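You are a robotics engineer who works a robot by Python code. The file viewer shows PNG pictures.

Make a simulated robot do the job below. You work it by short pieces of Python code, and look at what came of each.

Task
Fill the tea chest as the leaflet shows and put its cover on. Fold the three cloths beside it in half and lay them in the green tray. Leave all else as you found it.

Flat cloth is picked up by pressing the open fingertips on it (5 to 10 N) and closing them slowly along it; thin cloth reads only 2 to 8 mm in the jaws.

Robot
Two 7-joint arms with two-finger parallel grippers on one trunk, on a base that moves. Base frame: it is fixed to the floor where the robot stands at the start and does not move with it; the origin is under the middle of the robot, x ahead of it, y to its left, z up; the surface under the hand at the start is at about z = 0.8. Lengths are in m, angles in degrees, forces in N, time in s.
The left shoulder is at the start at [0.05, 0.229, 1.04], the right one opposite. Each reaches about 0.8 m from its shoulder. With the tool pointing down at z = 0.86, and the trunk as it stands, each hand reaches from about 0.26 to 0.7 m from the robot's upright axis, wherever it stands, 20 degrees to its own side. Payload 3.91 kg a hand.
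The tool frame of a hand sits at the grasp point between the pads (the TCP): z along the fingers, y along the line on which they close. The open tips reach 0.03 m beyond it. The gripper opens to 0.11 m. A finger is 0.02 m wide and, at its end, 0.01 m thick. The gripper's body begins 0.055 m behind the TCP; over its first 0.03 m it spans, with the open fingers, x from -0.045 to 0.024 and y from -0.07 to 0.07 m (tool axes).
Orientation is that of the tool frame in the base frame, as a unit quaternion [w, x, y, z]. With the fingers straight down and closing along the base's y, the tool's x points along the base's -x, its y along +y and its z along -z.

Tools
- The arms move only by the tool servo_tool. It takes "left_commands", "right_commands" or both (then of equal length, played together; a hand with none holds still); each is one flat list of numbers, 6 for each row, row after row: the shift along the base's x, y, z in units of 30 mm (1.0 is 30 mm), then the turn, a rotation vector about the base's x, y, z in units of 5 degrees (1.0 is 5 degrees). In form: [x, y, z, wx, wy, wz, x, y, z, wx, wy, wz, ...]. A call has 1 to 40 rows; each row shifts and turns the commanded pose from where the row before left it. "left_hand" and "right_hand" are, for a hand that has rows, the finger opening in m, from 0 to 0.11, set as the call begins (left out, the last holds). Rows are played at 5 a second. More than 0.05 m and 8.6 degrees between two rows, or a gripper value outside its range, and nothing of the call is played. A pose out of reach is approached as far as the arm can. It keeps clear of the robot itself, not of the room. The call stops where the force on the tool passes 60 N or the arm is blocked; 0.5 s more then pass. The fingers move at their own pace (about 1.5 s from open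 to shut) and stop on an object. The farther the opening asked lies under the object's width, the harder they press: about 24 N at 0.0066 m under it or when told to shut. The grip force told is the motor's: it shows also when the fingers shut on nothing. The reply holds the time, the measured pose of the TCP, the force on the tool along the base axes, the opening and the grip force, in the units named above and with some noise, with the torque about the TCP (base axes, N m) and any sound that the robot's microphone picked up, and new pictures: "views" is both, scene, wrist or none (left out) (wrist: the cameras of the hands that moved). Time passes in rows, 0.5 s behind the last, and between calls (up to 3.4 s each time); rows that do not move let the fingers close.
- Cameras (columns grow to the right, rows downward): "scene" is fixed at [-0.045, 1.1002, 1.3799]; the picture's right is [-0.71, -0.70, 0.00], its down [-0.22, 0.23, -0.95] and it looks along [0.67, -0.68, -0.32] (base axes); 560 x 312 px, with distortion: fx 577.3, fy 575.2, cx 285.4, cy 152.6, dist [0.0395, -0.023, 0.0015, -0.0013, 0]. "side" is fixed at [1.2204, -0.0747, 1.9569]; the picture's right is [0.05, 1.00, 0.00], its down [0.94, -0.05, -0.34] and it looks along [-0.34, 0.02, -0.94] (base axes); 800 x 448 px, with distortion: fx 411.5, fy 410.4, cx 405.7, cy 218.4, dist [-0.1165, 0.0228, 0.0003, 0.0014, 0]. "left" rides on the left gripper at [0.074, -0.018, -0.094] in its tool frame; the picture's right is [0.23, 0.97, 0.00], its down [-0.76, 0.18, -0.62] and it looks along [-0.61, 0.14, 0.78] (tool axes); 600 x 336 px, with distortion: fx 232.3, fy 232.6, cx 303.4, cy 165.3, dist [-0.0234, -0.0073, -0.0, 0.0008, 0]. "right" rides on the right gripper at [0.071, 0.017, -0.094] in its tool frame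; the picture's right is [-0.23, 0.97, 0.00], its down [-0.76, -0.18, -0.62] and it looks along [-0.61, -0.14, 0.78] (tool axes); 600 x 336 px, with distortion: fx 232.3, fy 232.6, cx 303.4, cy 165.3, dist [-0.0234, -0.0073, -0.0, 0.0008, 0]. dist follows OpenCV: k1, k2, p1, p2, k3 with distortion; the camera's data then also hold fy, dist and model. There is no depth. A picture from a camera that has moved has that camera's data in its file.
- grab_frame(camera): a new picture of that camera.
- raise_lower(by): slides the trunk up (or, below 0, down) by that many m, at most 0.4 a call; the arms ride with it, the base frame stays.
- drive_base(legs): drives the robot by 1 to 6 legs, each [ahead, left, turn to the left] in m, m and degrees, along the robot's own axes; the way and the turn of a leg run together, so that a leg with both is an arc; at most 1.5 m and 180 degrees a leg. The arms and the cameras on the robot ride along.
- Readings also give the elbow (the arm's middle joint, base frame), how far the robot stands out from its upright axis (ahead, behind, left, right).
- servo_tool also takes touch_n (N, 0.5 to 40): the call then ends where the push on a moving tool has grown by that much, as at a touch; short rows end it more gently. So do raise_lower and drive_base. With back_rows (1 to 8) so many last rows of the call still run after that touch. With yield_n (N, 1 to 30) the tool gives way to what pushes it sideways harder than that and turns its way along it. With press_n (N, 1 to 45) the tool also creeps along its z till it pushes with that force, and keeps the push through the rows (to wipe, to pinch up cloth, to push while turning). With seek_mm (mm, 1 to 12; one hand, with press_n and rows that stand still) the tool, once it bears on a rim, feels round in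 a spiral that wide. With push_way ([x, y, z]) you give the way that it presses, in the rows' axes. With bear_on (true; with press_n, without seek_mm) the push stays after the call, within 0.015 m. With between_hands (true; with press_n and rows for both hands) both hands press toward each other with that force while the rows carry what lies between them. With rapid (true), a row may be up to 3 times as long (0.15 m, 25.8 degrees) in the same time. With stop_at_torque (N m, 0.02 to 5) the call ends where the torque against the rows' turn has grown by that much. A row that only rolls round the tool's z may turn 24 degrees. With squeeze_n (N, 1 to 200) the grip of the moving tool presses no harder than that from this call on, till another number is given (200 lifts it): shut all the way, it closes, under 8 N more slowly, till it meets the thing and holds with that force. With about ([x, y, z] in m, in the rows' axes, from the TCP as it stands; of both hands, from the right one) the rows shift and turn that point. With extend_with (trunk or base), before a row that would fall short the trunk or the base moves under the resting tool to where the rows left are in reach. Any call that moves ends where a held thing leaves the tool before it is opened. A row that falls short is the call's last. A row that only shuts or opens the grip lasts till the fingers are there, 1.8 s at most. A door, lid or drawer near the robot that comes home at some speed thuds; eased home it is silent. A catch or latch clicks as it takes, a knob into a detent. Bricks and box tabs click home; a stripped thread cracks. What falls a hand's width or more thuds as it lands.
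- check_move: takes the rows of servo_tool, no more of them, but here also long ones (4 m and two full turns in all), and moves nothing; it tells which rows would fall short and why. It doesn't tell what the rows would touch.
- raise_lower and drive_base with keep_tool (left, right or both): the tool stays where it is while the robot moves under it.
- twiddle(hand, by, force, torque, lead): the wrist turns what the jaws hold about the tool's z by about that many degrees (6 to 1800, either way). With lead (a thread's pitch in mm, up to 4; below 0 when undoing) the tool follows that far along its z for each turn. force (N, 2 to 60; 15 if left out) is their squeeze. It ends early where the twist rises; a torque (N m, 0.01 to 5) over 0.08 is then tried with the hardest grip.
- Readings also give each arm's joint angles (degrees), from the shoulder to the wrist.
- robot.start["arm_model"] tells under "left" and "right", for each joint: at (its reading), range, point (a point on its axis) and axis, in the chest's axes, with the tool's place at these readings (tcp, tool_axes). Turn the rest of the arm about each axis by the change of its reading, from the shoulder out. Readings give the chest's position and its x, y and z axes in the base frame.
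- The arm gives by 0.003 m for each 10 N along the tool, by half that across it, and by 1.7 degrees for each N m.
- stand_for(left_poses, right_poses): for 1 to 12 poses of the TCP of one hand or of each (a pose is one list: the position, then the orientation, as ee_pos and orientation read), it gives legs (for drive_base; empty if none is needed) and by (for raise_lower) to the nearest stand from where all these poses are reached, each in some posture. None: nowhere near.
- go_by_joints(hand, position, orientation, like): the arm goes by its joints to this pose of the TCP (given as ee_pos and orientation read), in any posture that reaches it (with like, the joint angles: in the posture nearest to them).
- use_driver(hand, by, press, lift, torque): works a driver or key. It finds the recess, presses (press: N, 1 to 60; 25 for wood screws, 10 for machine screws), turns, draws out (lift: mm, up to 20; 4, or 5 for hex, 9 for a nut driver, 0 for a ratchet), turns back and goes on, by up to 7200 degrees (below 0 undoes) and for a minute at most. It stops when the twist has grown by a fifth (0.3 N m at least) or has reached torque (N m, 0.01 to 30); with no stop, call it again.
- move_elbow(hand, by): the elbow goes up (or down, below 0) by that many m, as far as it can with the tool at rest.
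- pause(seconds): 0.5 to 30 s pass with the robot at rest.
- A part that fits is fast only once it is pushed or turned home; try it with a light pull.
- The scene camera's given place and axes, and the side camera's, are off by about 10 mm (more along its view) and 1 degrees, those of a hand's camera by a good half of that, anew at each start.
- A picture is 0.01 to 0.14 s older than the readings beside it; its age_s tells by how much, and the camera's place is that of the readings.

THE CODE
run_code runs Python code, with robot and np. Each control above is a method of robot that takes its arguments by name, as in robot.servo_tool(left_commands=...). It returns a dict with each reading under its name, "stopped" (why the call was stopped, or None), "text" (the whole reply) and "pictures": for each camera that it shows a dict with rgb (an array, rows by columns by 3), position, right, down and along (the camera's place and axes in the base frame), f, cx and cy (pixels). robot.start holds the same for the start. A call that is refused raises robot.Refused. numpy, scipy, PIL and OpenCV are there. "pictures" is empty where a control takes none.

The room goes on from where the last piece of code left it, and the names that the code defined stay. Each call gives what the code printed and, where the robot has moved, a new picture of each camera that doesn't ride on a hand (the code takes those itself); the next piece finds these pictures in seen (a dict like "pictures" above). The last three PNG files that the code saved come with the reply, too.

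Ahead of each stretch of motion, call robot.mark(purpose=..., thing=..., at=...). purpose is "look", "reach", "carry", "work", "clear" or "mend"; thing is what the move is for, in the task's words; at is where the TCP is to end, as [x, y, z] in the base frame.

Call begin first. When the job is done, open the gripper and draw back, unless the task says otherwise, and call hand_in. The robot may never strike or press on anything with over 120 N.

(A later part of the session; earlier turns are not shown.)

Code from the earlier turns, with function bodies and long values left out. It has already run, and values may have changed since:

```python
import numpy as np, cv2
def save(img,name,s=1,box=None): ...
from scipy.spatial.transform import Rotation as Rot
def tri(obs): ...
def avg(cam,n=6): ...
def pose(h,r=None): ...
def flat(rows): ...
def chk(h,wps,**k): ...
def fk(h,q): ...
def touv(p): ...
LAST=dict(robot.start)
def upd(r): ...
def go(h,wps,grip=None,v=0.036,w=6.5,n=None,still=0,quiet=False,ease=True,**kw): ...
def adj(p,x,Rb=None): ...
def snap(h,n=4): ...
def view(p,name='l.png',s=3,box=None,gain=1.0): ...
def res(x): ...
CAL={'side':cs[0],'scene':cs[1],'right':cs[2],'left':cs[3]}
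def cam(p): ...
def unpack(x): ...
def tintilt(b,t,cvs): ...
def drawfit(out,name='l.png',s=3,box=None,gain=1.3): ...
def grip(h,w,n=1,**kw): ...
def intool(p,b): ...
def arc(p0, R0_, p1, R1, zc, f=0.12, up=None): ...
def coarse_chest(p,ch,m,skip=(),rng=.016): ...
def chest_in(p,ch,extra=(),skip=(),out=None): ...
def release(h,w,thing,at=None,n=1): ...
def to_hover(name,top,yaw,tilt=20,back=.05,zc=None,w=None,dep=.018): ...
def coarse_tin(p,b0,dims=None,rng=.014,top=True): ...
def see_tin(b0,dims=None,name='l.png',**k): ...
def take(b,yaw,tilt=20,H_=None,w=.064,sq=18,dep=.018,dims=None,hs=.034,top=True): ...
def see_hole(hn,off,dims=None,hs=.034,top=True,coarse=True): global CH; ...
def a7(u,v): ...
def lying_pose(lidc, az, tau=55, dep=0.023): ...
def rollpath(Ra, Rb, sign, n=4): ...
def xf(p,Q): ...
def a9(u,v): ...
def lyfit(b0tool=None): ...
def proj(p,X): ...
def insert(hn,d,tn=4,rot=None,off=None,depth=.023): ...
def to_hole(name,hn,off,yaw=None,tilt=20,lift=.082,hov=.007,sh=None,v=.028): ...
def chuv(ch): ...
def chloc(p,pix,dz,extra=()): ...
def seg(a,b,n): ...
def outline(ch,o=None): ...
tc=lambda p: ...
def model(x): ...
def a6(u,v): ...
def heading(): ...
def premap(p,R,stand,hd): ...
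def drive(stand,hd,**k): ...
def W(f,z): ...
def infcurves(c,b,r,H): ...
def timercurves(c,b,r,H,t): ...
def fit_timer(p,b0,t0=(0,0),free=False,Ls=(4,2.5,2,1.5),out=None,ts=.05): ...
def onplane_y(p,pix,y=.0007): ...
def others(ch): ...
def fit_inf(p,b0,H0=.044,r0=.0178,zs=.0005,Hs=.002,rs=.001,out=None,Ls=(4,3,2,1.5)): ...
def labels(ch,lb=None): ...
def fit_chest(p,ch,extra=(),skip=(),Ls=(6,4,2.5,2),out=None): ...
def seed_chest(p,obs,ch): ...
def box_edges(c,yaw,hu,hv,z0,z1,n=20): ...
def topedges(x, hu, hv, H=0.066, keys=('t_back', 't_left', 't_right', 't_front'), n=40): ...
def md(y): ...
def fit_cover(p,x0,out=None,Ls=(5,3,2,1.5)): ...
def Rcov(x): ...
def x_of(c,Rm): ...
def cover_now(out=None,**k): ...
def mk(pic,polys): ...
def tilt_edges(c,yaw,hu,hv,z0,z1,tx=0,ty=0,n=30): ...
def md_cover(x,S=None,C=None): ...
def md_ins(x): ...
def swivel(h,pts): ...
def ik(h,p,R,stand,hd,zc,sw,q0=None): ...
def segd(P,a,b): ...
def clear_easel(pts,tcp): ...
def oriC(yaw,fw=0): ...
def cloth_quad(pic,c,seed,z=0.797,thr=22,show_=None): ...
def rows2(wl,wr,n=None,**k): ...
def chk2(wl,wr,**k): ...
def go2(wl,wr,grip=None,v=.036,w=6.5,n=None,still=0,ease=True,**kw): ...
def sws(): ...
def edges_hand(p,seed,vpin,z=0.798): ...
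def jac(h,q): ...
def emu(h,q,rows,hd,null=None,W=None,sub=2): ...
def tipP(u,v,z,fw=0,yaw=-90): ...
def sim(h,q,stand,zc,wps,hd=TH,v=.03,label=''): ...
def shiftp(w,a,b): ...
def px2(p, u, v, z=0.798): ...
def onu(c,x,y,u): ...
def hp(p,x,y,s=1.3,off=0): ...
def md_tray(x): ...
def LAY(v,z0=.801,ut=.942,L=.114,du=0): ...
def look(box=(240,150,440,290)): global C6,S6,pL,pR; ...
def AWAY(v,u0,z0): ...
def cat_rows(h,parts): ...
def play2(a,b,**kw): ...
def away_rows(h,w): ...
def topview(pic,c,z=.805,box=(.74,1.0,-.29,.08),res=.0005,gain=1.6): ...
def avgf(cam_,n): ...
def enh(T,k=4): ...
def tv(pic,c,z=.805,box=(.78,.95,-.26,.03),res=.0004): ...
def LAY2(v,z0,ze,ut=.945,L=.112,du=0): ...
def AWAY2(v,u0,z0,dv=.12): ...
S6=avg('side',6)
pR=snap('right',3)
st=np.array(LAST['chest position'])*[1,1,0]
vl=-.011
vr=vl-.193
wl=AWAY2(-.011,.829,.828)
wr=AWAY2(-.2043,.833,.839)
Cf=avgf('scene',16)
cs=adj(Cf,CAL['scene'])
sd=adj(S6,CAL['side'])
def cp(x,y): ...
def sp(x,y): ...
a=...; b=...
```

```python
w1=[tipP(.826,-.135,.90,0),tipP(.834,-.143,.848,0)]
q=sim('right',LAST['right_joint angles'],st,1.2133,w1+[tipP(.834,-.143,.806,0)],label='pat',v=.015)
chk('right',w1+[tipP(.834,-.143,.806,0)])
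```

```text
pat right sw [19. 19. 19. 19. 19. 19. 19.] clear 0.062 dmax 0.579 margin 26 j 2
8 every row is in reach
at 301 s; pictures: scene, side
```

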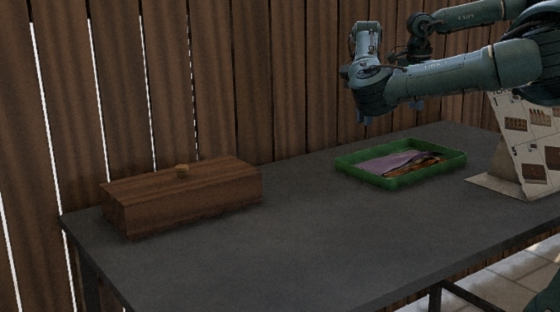

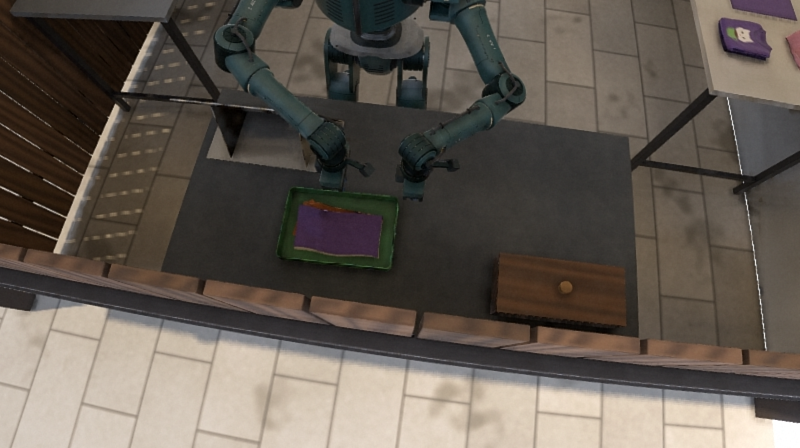

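```python
robot.mark(purpose='reach',thing='folded cloths in the green tray',at=tipP(.834,-.143,.815)[0].tolist())
r=upd(robot.move_elbow(hand='right',by=0.04));print(sws())
q=sim('right',LAST['right_joint angles'],st,1.2133,w1+[tipP(.834,-.143,.812,0)],label='pat',v=.015)
r=go('right',w1,v=.03);print(sws())
q=sim('right',LAST['right_joint angles'],st,LAST['chest position'][2],[tipP(.834,-.143,.812,0)],label='pat',v=.005)
pR=snap('right',3);view(pR,'r.png',2);C6=avg('scene',5);save(np.clip(C6['rgb']*1.7,0,255).astype(np.uint8),'c.png',7,(330,90,490,200))
```

```text
[-24.0, 37.6]
  pat right sw [38. 37. 37. 37. 37. 36. 36.] clear 0.083 dmax 0.577 margin 17 j 3
t 304.0 stopped None base [0.2486, -0.132, -10.0] chest [0.2464, -0.132, 1.2141]
  right [0.7979, -0.2801, 0.8768] yaw/roll/tilt [-99.4  -0.2   0.1] F [0.3, -0.4, 0.0] T [0.07, 0.04, 0.02] w 0.0156 g 0.2 elb [0.5641, -0.4141, 1.1992] q [89.3, 2.3, -125.7, 51.2, -66.3, 62.6, -47.0]
  > right joints allow a turn about the tool's z of: [220.0, -120.0]
[-24.0, 32.8]
  pat right sw [33. 33. 33. 33. 33. 33. 32. 32. 32. 32.] clear 0.08 dmax 0.577 margin 21 j 3
at 304 s; pictures: scene, side, r.png, c.png
```

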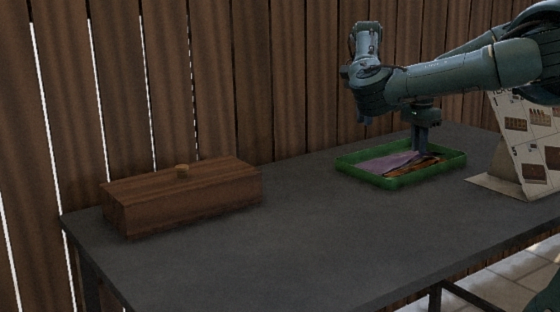

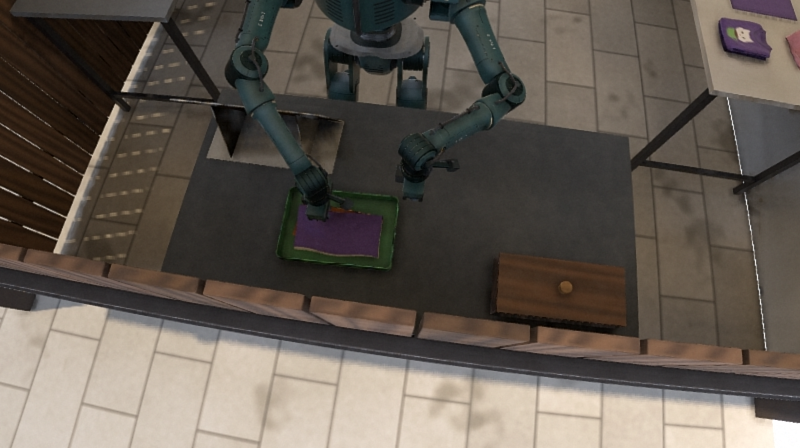

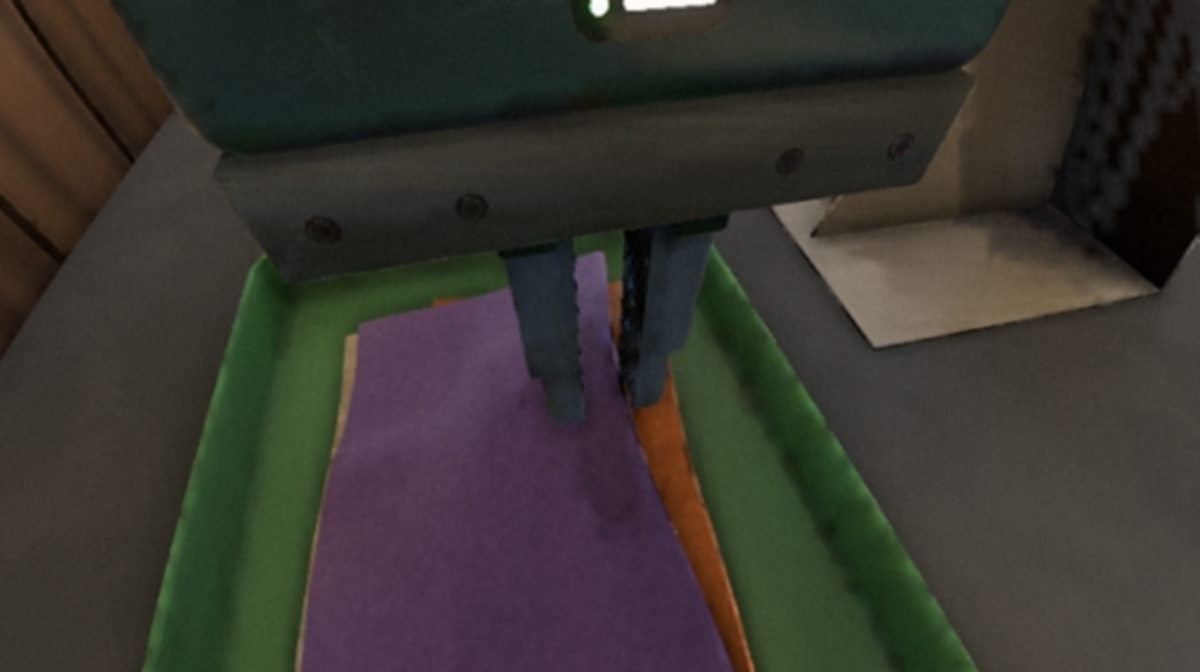

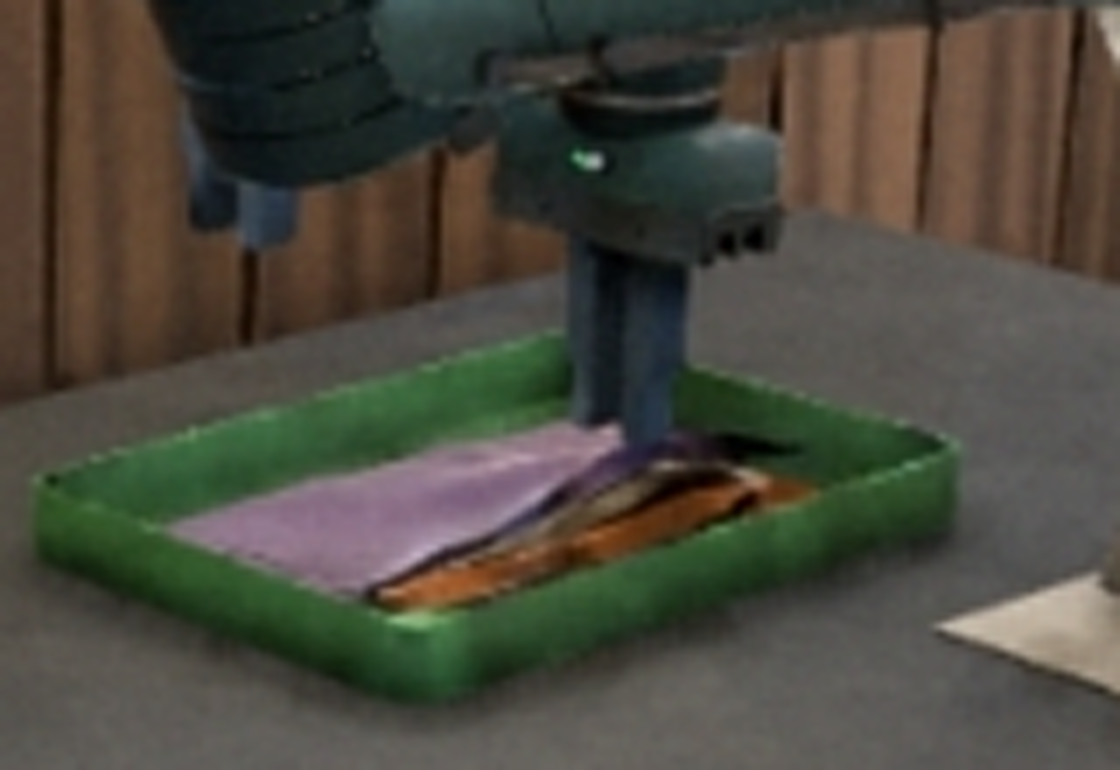

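```python
robot.mark(purpose='work',thing='folded cloths in the green tray',at=tipP(.822,-.143,.813)[0].tolist())
r=go('right',[tipP(.827,-.143,.838,0),tipP(.822,-.143,.812,0)],v=.005,ease=False,touch_n=3)
print(touv(pose('right')[0]),sws())
robot.mark(purpose='clear',thing='folded cloths in the green tray',at=tipP(.80,-.085,.99)[0].tolist())
r=go('right',[tipP(.821,-.143,.865,0),tipP(.81,-.115,.95,0),tipP(.80,-.085,.99,0)],v=.025)
Cf=avgf('scene',12);cs=adj(Cf,CAL['scene']);save(np.clip(Cf['rgb']*2.0,0,255).astype(np.uint8),'c.png',12,(350,135,460,190))
pR=snap('right',5);S6=avg('side',6);view(pR,'r.png',5,(160,150,340,336),1.7)
save(np.hstack([topview(S6,adj(S6,CAL['side']),z=.815,gain=1.6),topview(pR,cam(pR),z=.817,gain=1.6)]),'l.png',1)
```

```text
t 306.1 stopped None base [0.2486, -0.132, -10.0] chest [0.2461, -0.1318, 1.213]
  right [0.7869, -0.2778, 0.8437] yaw/roll/tilt [-99.4  -0.1   0.1] F [0.5, -0.7, 1.4] T [0.06, 0.06, 0.02] w 0.0154 g 0.0 elb [0.5608, -0.416, 1.1751] q [85.1, 2.8, -123.9, 51.6, -71.2, 60.7, -45.0]
  > right joints allow a turn about the tool's z of: [220.0, -120.0]
[ 0.8222 -0.1427  0.8437] [-24.0, 29.6]
t 308.6 stopped None base [0.2486, -0.132, -10.0] chest [0.2462, -0.1319, 1.2128]
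  right [0.7743, -0.2178, 1.0192] yaw/roll/tilt [-100.     0.3   -0.4] F [0.2, -0.5, -0.2] T [0.07, 0.02, 0.01] w 0.0156 g 0.0 elb [0.556, -0.4131, 1.2839] q [104.9, 2.5, -117.0, 64.7, -64.3, 73.4, -34.8]
  > right joints allow a turn about the tool's z of: [220.0, -140.0]
at 309 s; pictures: scene, side, c.png, r.png, l.png
```

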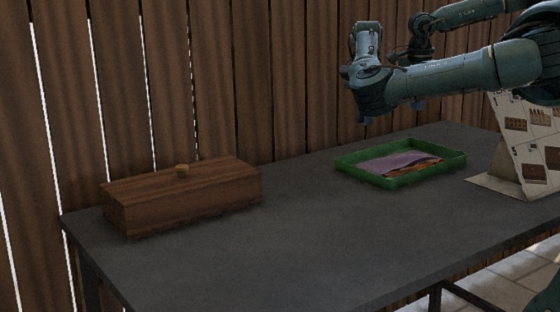

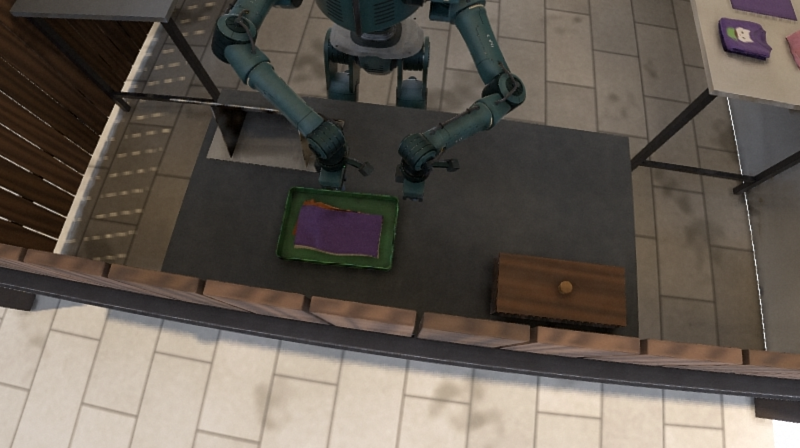

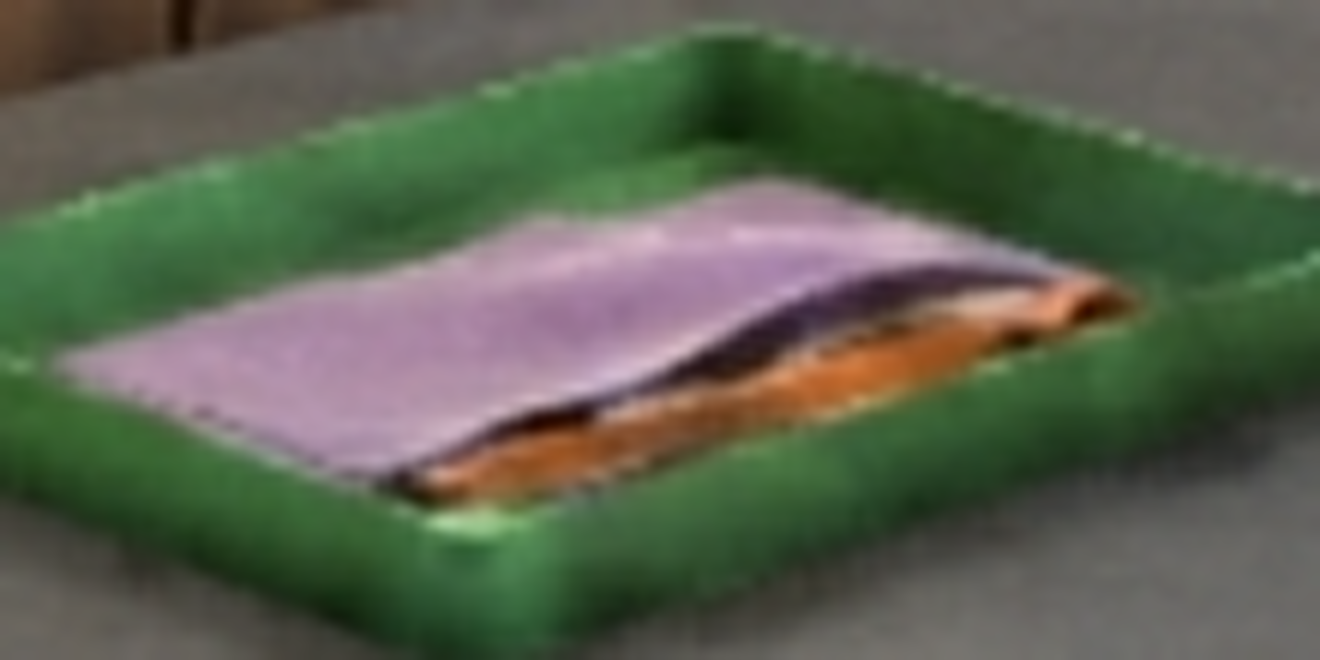

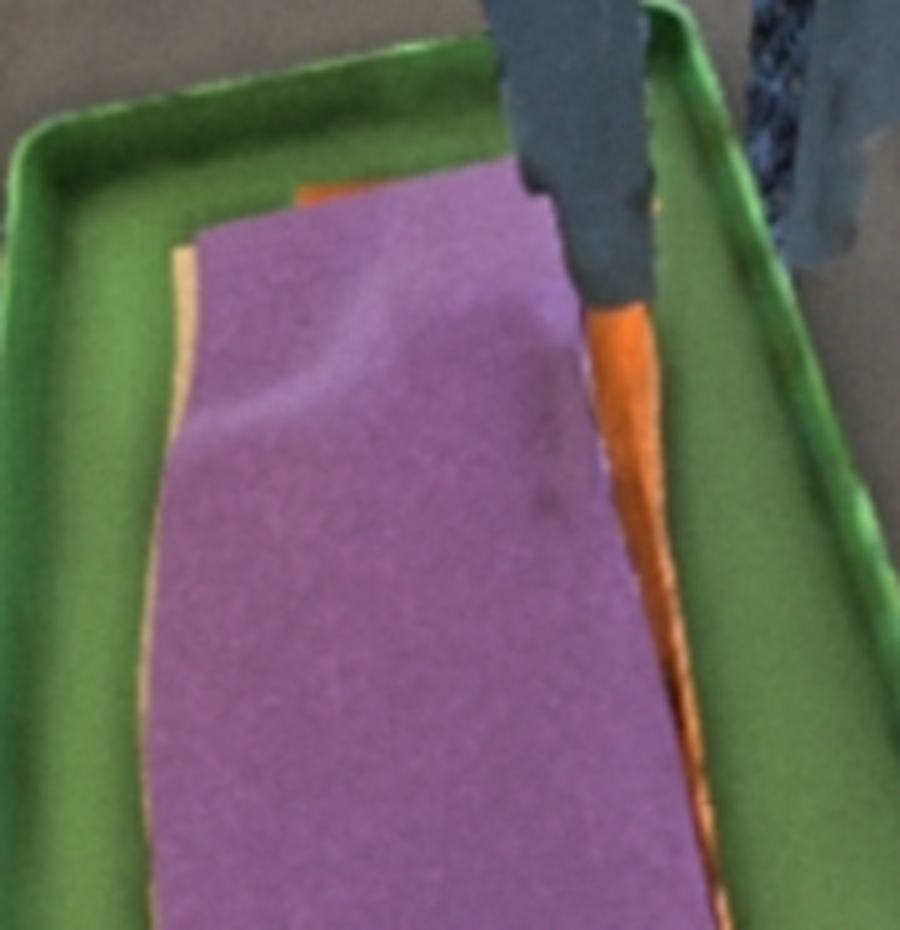

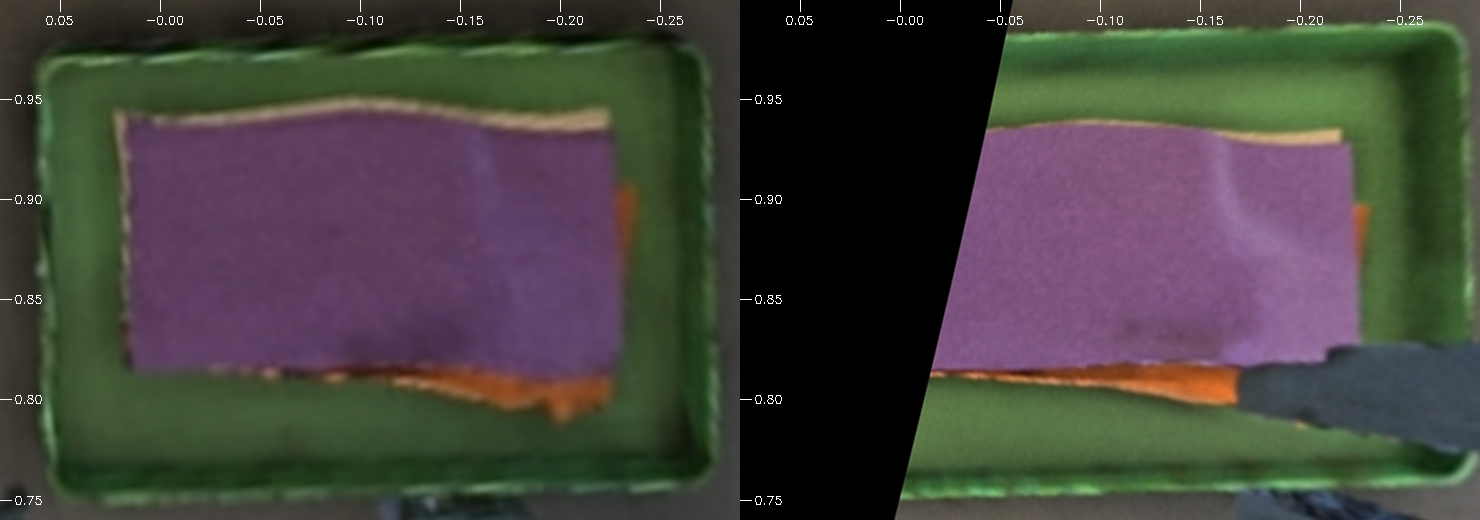

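```python
wl=[tipP(.76,.175,1.02,5),tipP(.62,.22,1.06,22)];wr=[tipP(.76,-.025,1.03,5),tipP(.62,.0,1.06,22)]
sim('right',LAST['right_joint angles'],st,1.213,wr,label='back',v=.015);sim('left',LAST['left_joint angles'],st,1.213,wl,label='back',v=.015)
c_=chk2(wl,wr,v=.03)
if 'every row is in reach' in c_['text']:
    robot.mark(purpose='clear',thing='hands away from the tray and the tea chest',at=wl[-1][0].tolist())
    r=go2(wl,wr,v=.03,grip=.11,squeeze_n=200)
S7=avg('side',6);C7=avg('scene',6)
save(np.clip(S7['rgb']*1.5,0,255).astype(np.uint8),'b.png',3,(150,60,660,350));save(np.clip(C7['rgb']*1.7,0,255).astype(np.uint8),'c.png',2.7)
S0=robot.start['pictures']['side'];save(np.clip(S0['rgb']*1.5,0,255).astype(np.uint8),'a.png',3,(150,60,660,350))
```

```text
back right sw [30. 32. 34. 37. 42. 47. 49.] clear 0.168 dmax 0.536 margin 16 j 2
  back left sw [-24. -23. -22. -21. -18. -13.  -7.  -7.] clear 0.316 dmax 0.481 margin 3 j 4
11 every row is in reach
t 311.4 stopped None base [0.2486, -0.132, -10.0] chest [0.2465, -0.1319, 1.2131]
  left [0.6372, 0.1149, 1.0875] yaw/roll/tilt [-99.6  21.8   0.1] F [0.4, 0.4, -0.4] T [-0.05, 0.05, -0.02] w 0.11 g 0.2 elb [0.4201, 0.3841, 1.2099] q [63.0, 86.8, -49.4, 140.8, 82.2, -86.5, -36.6]
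  right [0.6007, -0.1016, 1.0874] yaw/roll/tilt [-99.3  21.7   0.4] F [0.3, -0.6, 0.3] T [0.08, 0.07, 0.03] w 0.1098 g 0.1 elb [0.493, -0.3459, 1.4137] q [132.6, -7.5, -111.4, 107.5, -75.4, 62.2, 17.0]
  > left joints allow a turn about the tool's z of: [130.0, -200.0]
  > right joints allow a turn about the tool's z of: [170.0, -190.0]
  swivel [-6.5, 48.8]
at 311 s; pictures: scene, side, b.png, c.png, a.png
```

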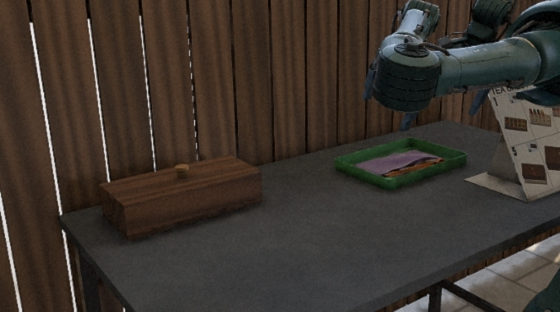

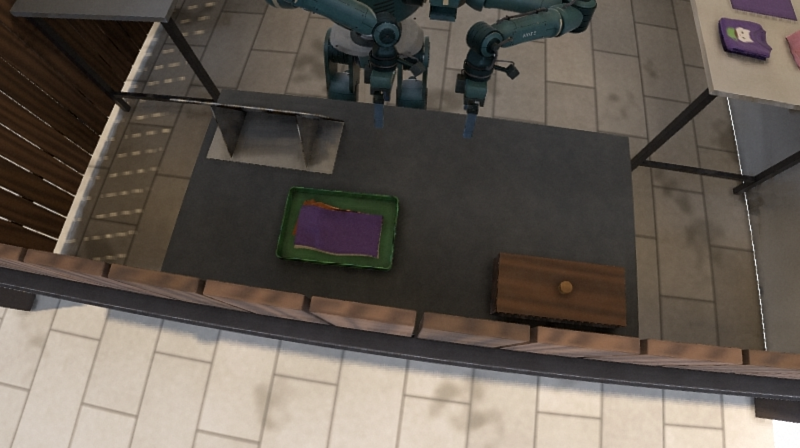

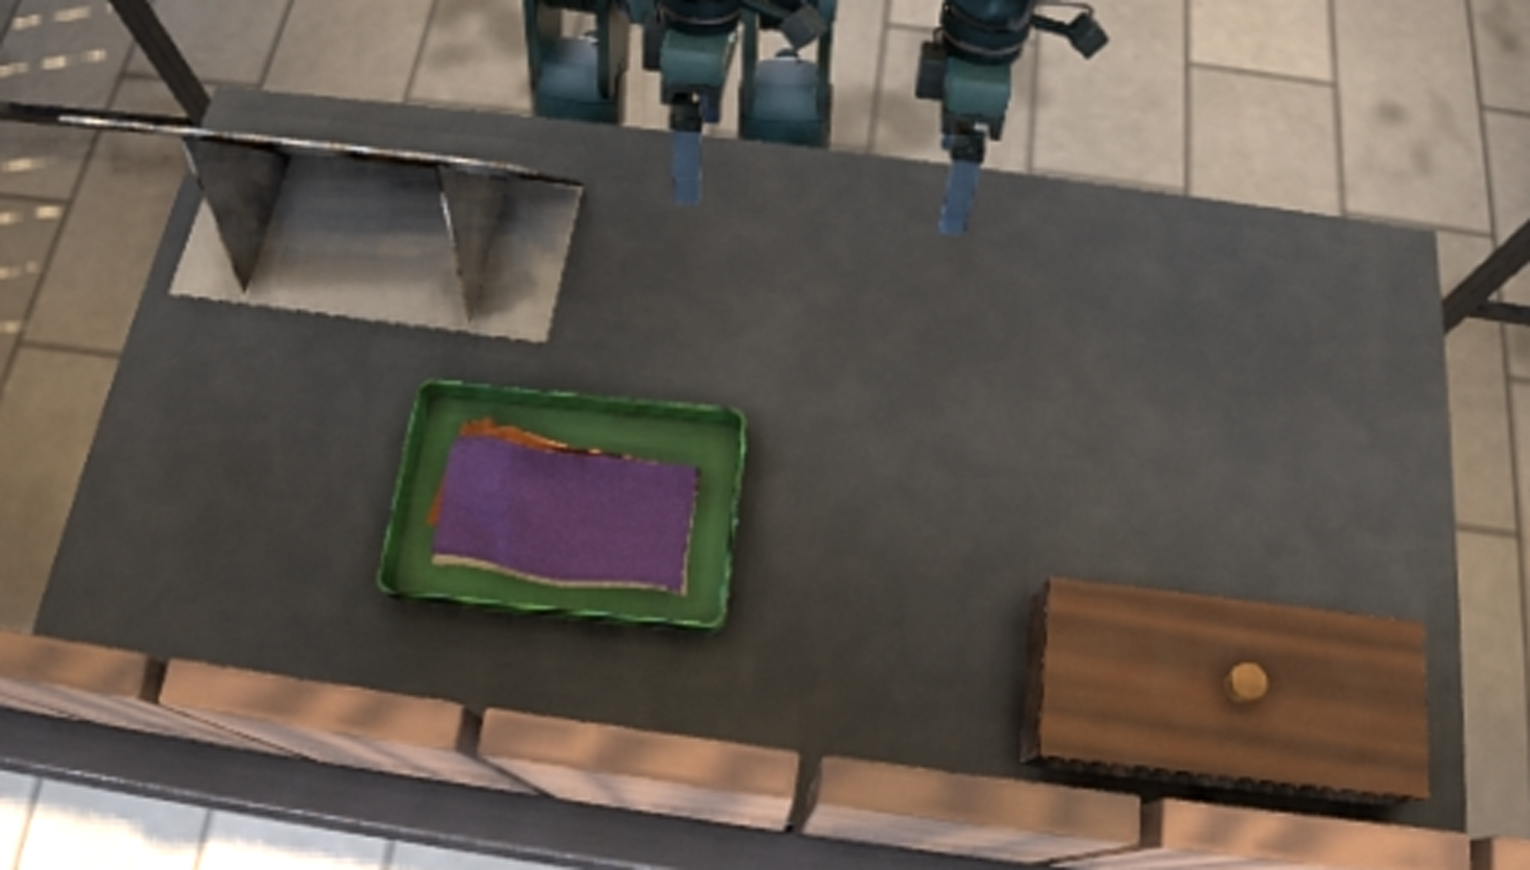

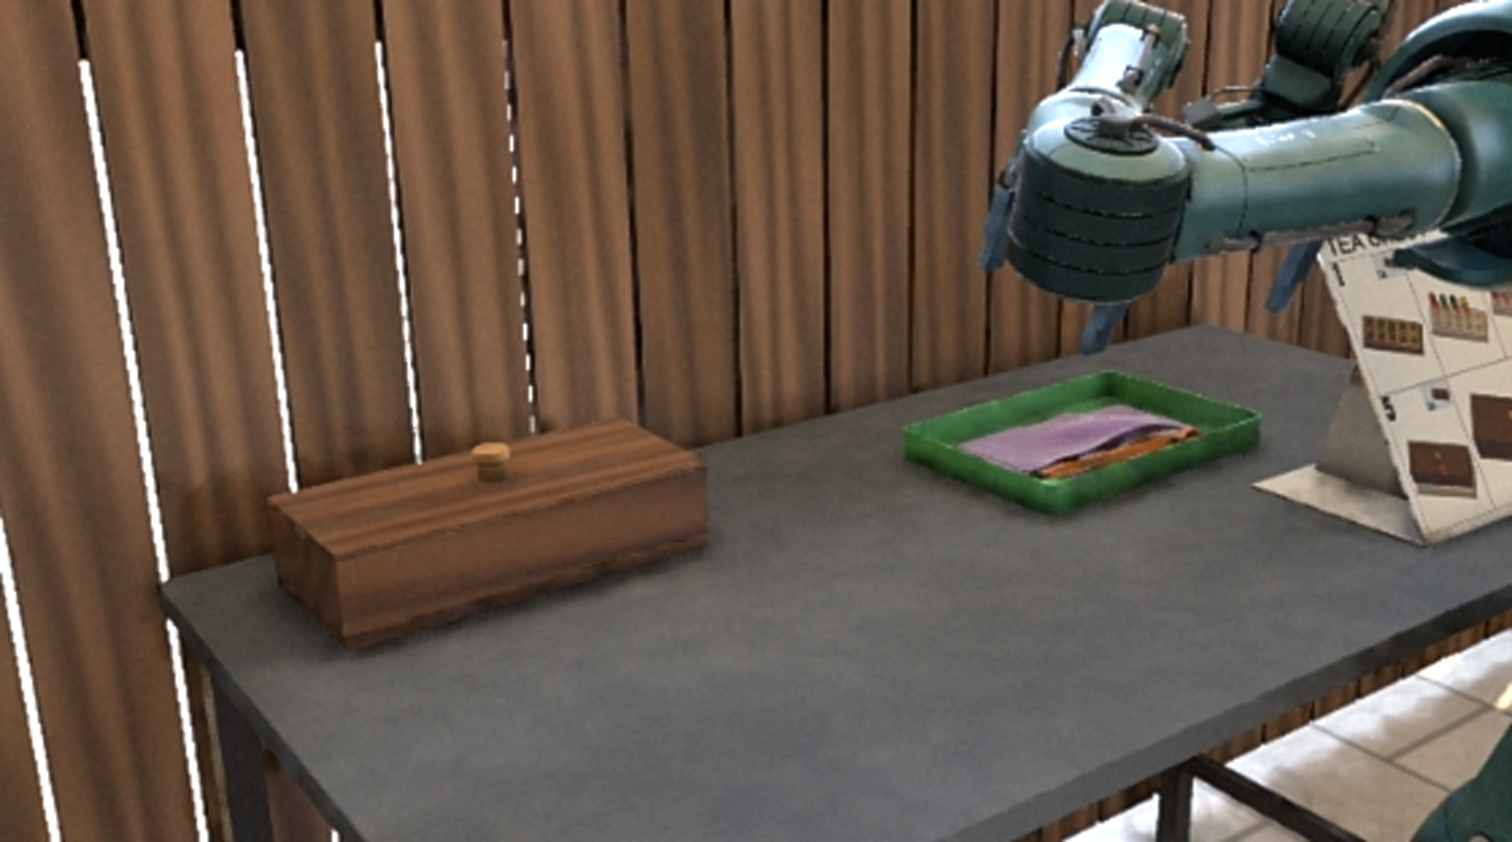

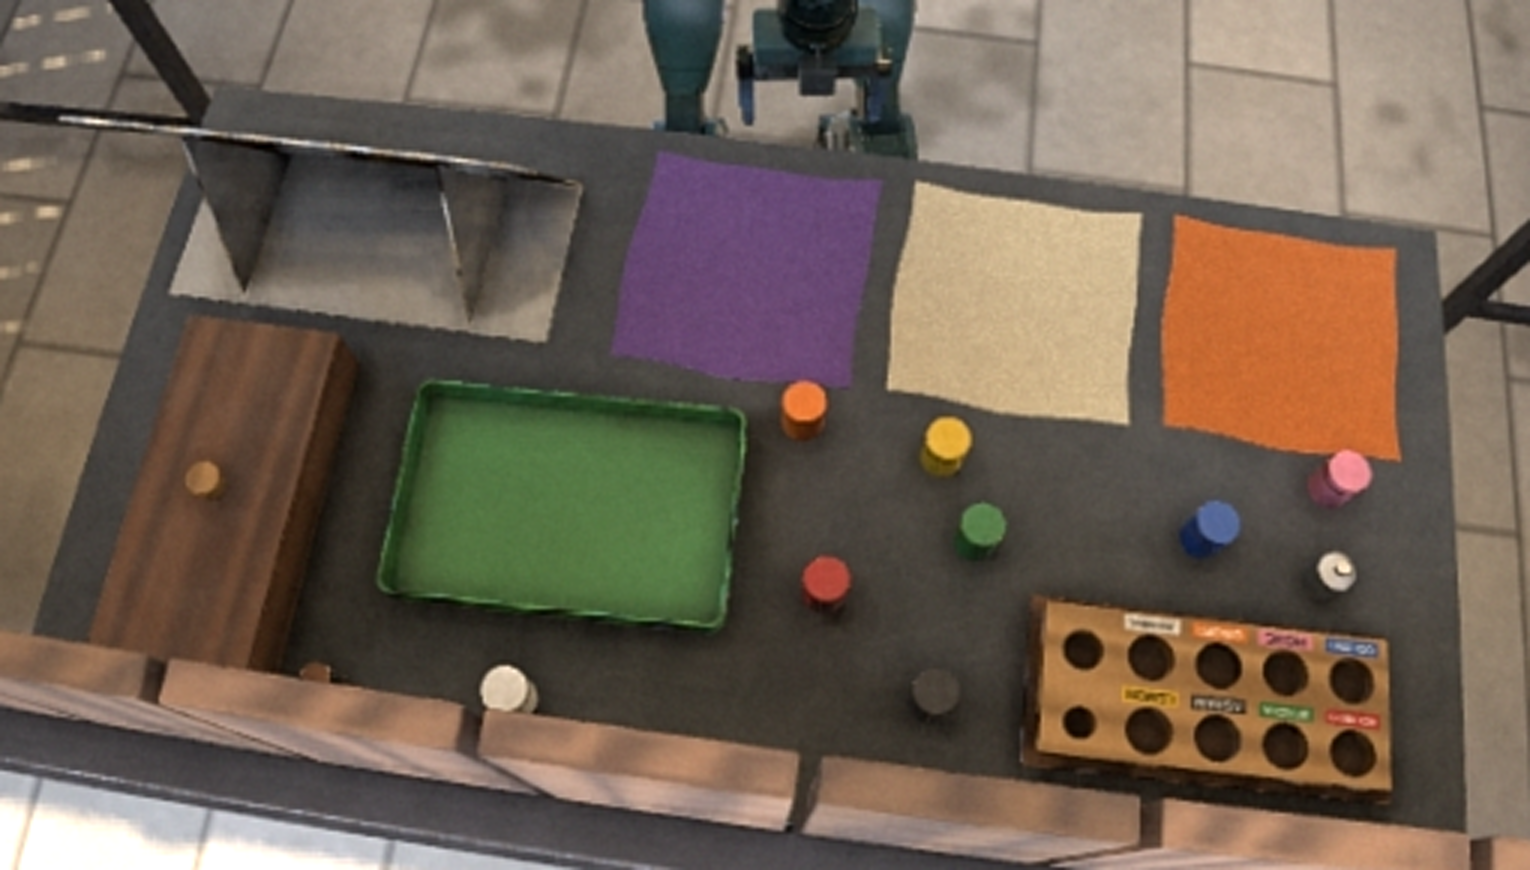

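Request:
hand_in()

```text
Handed in.
```

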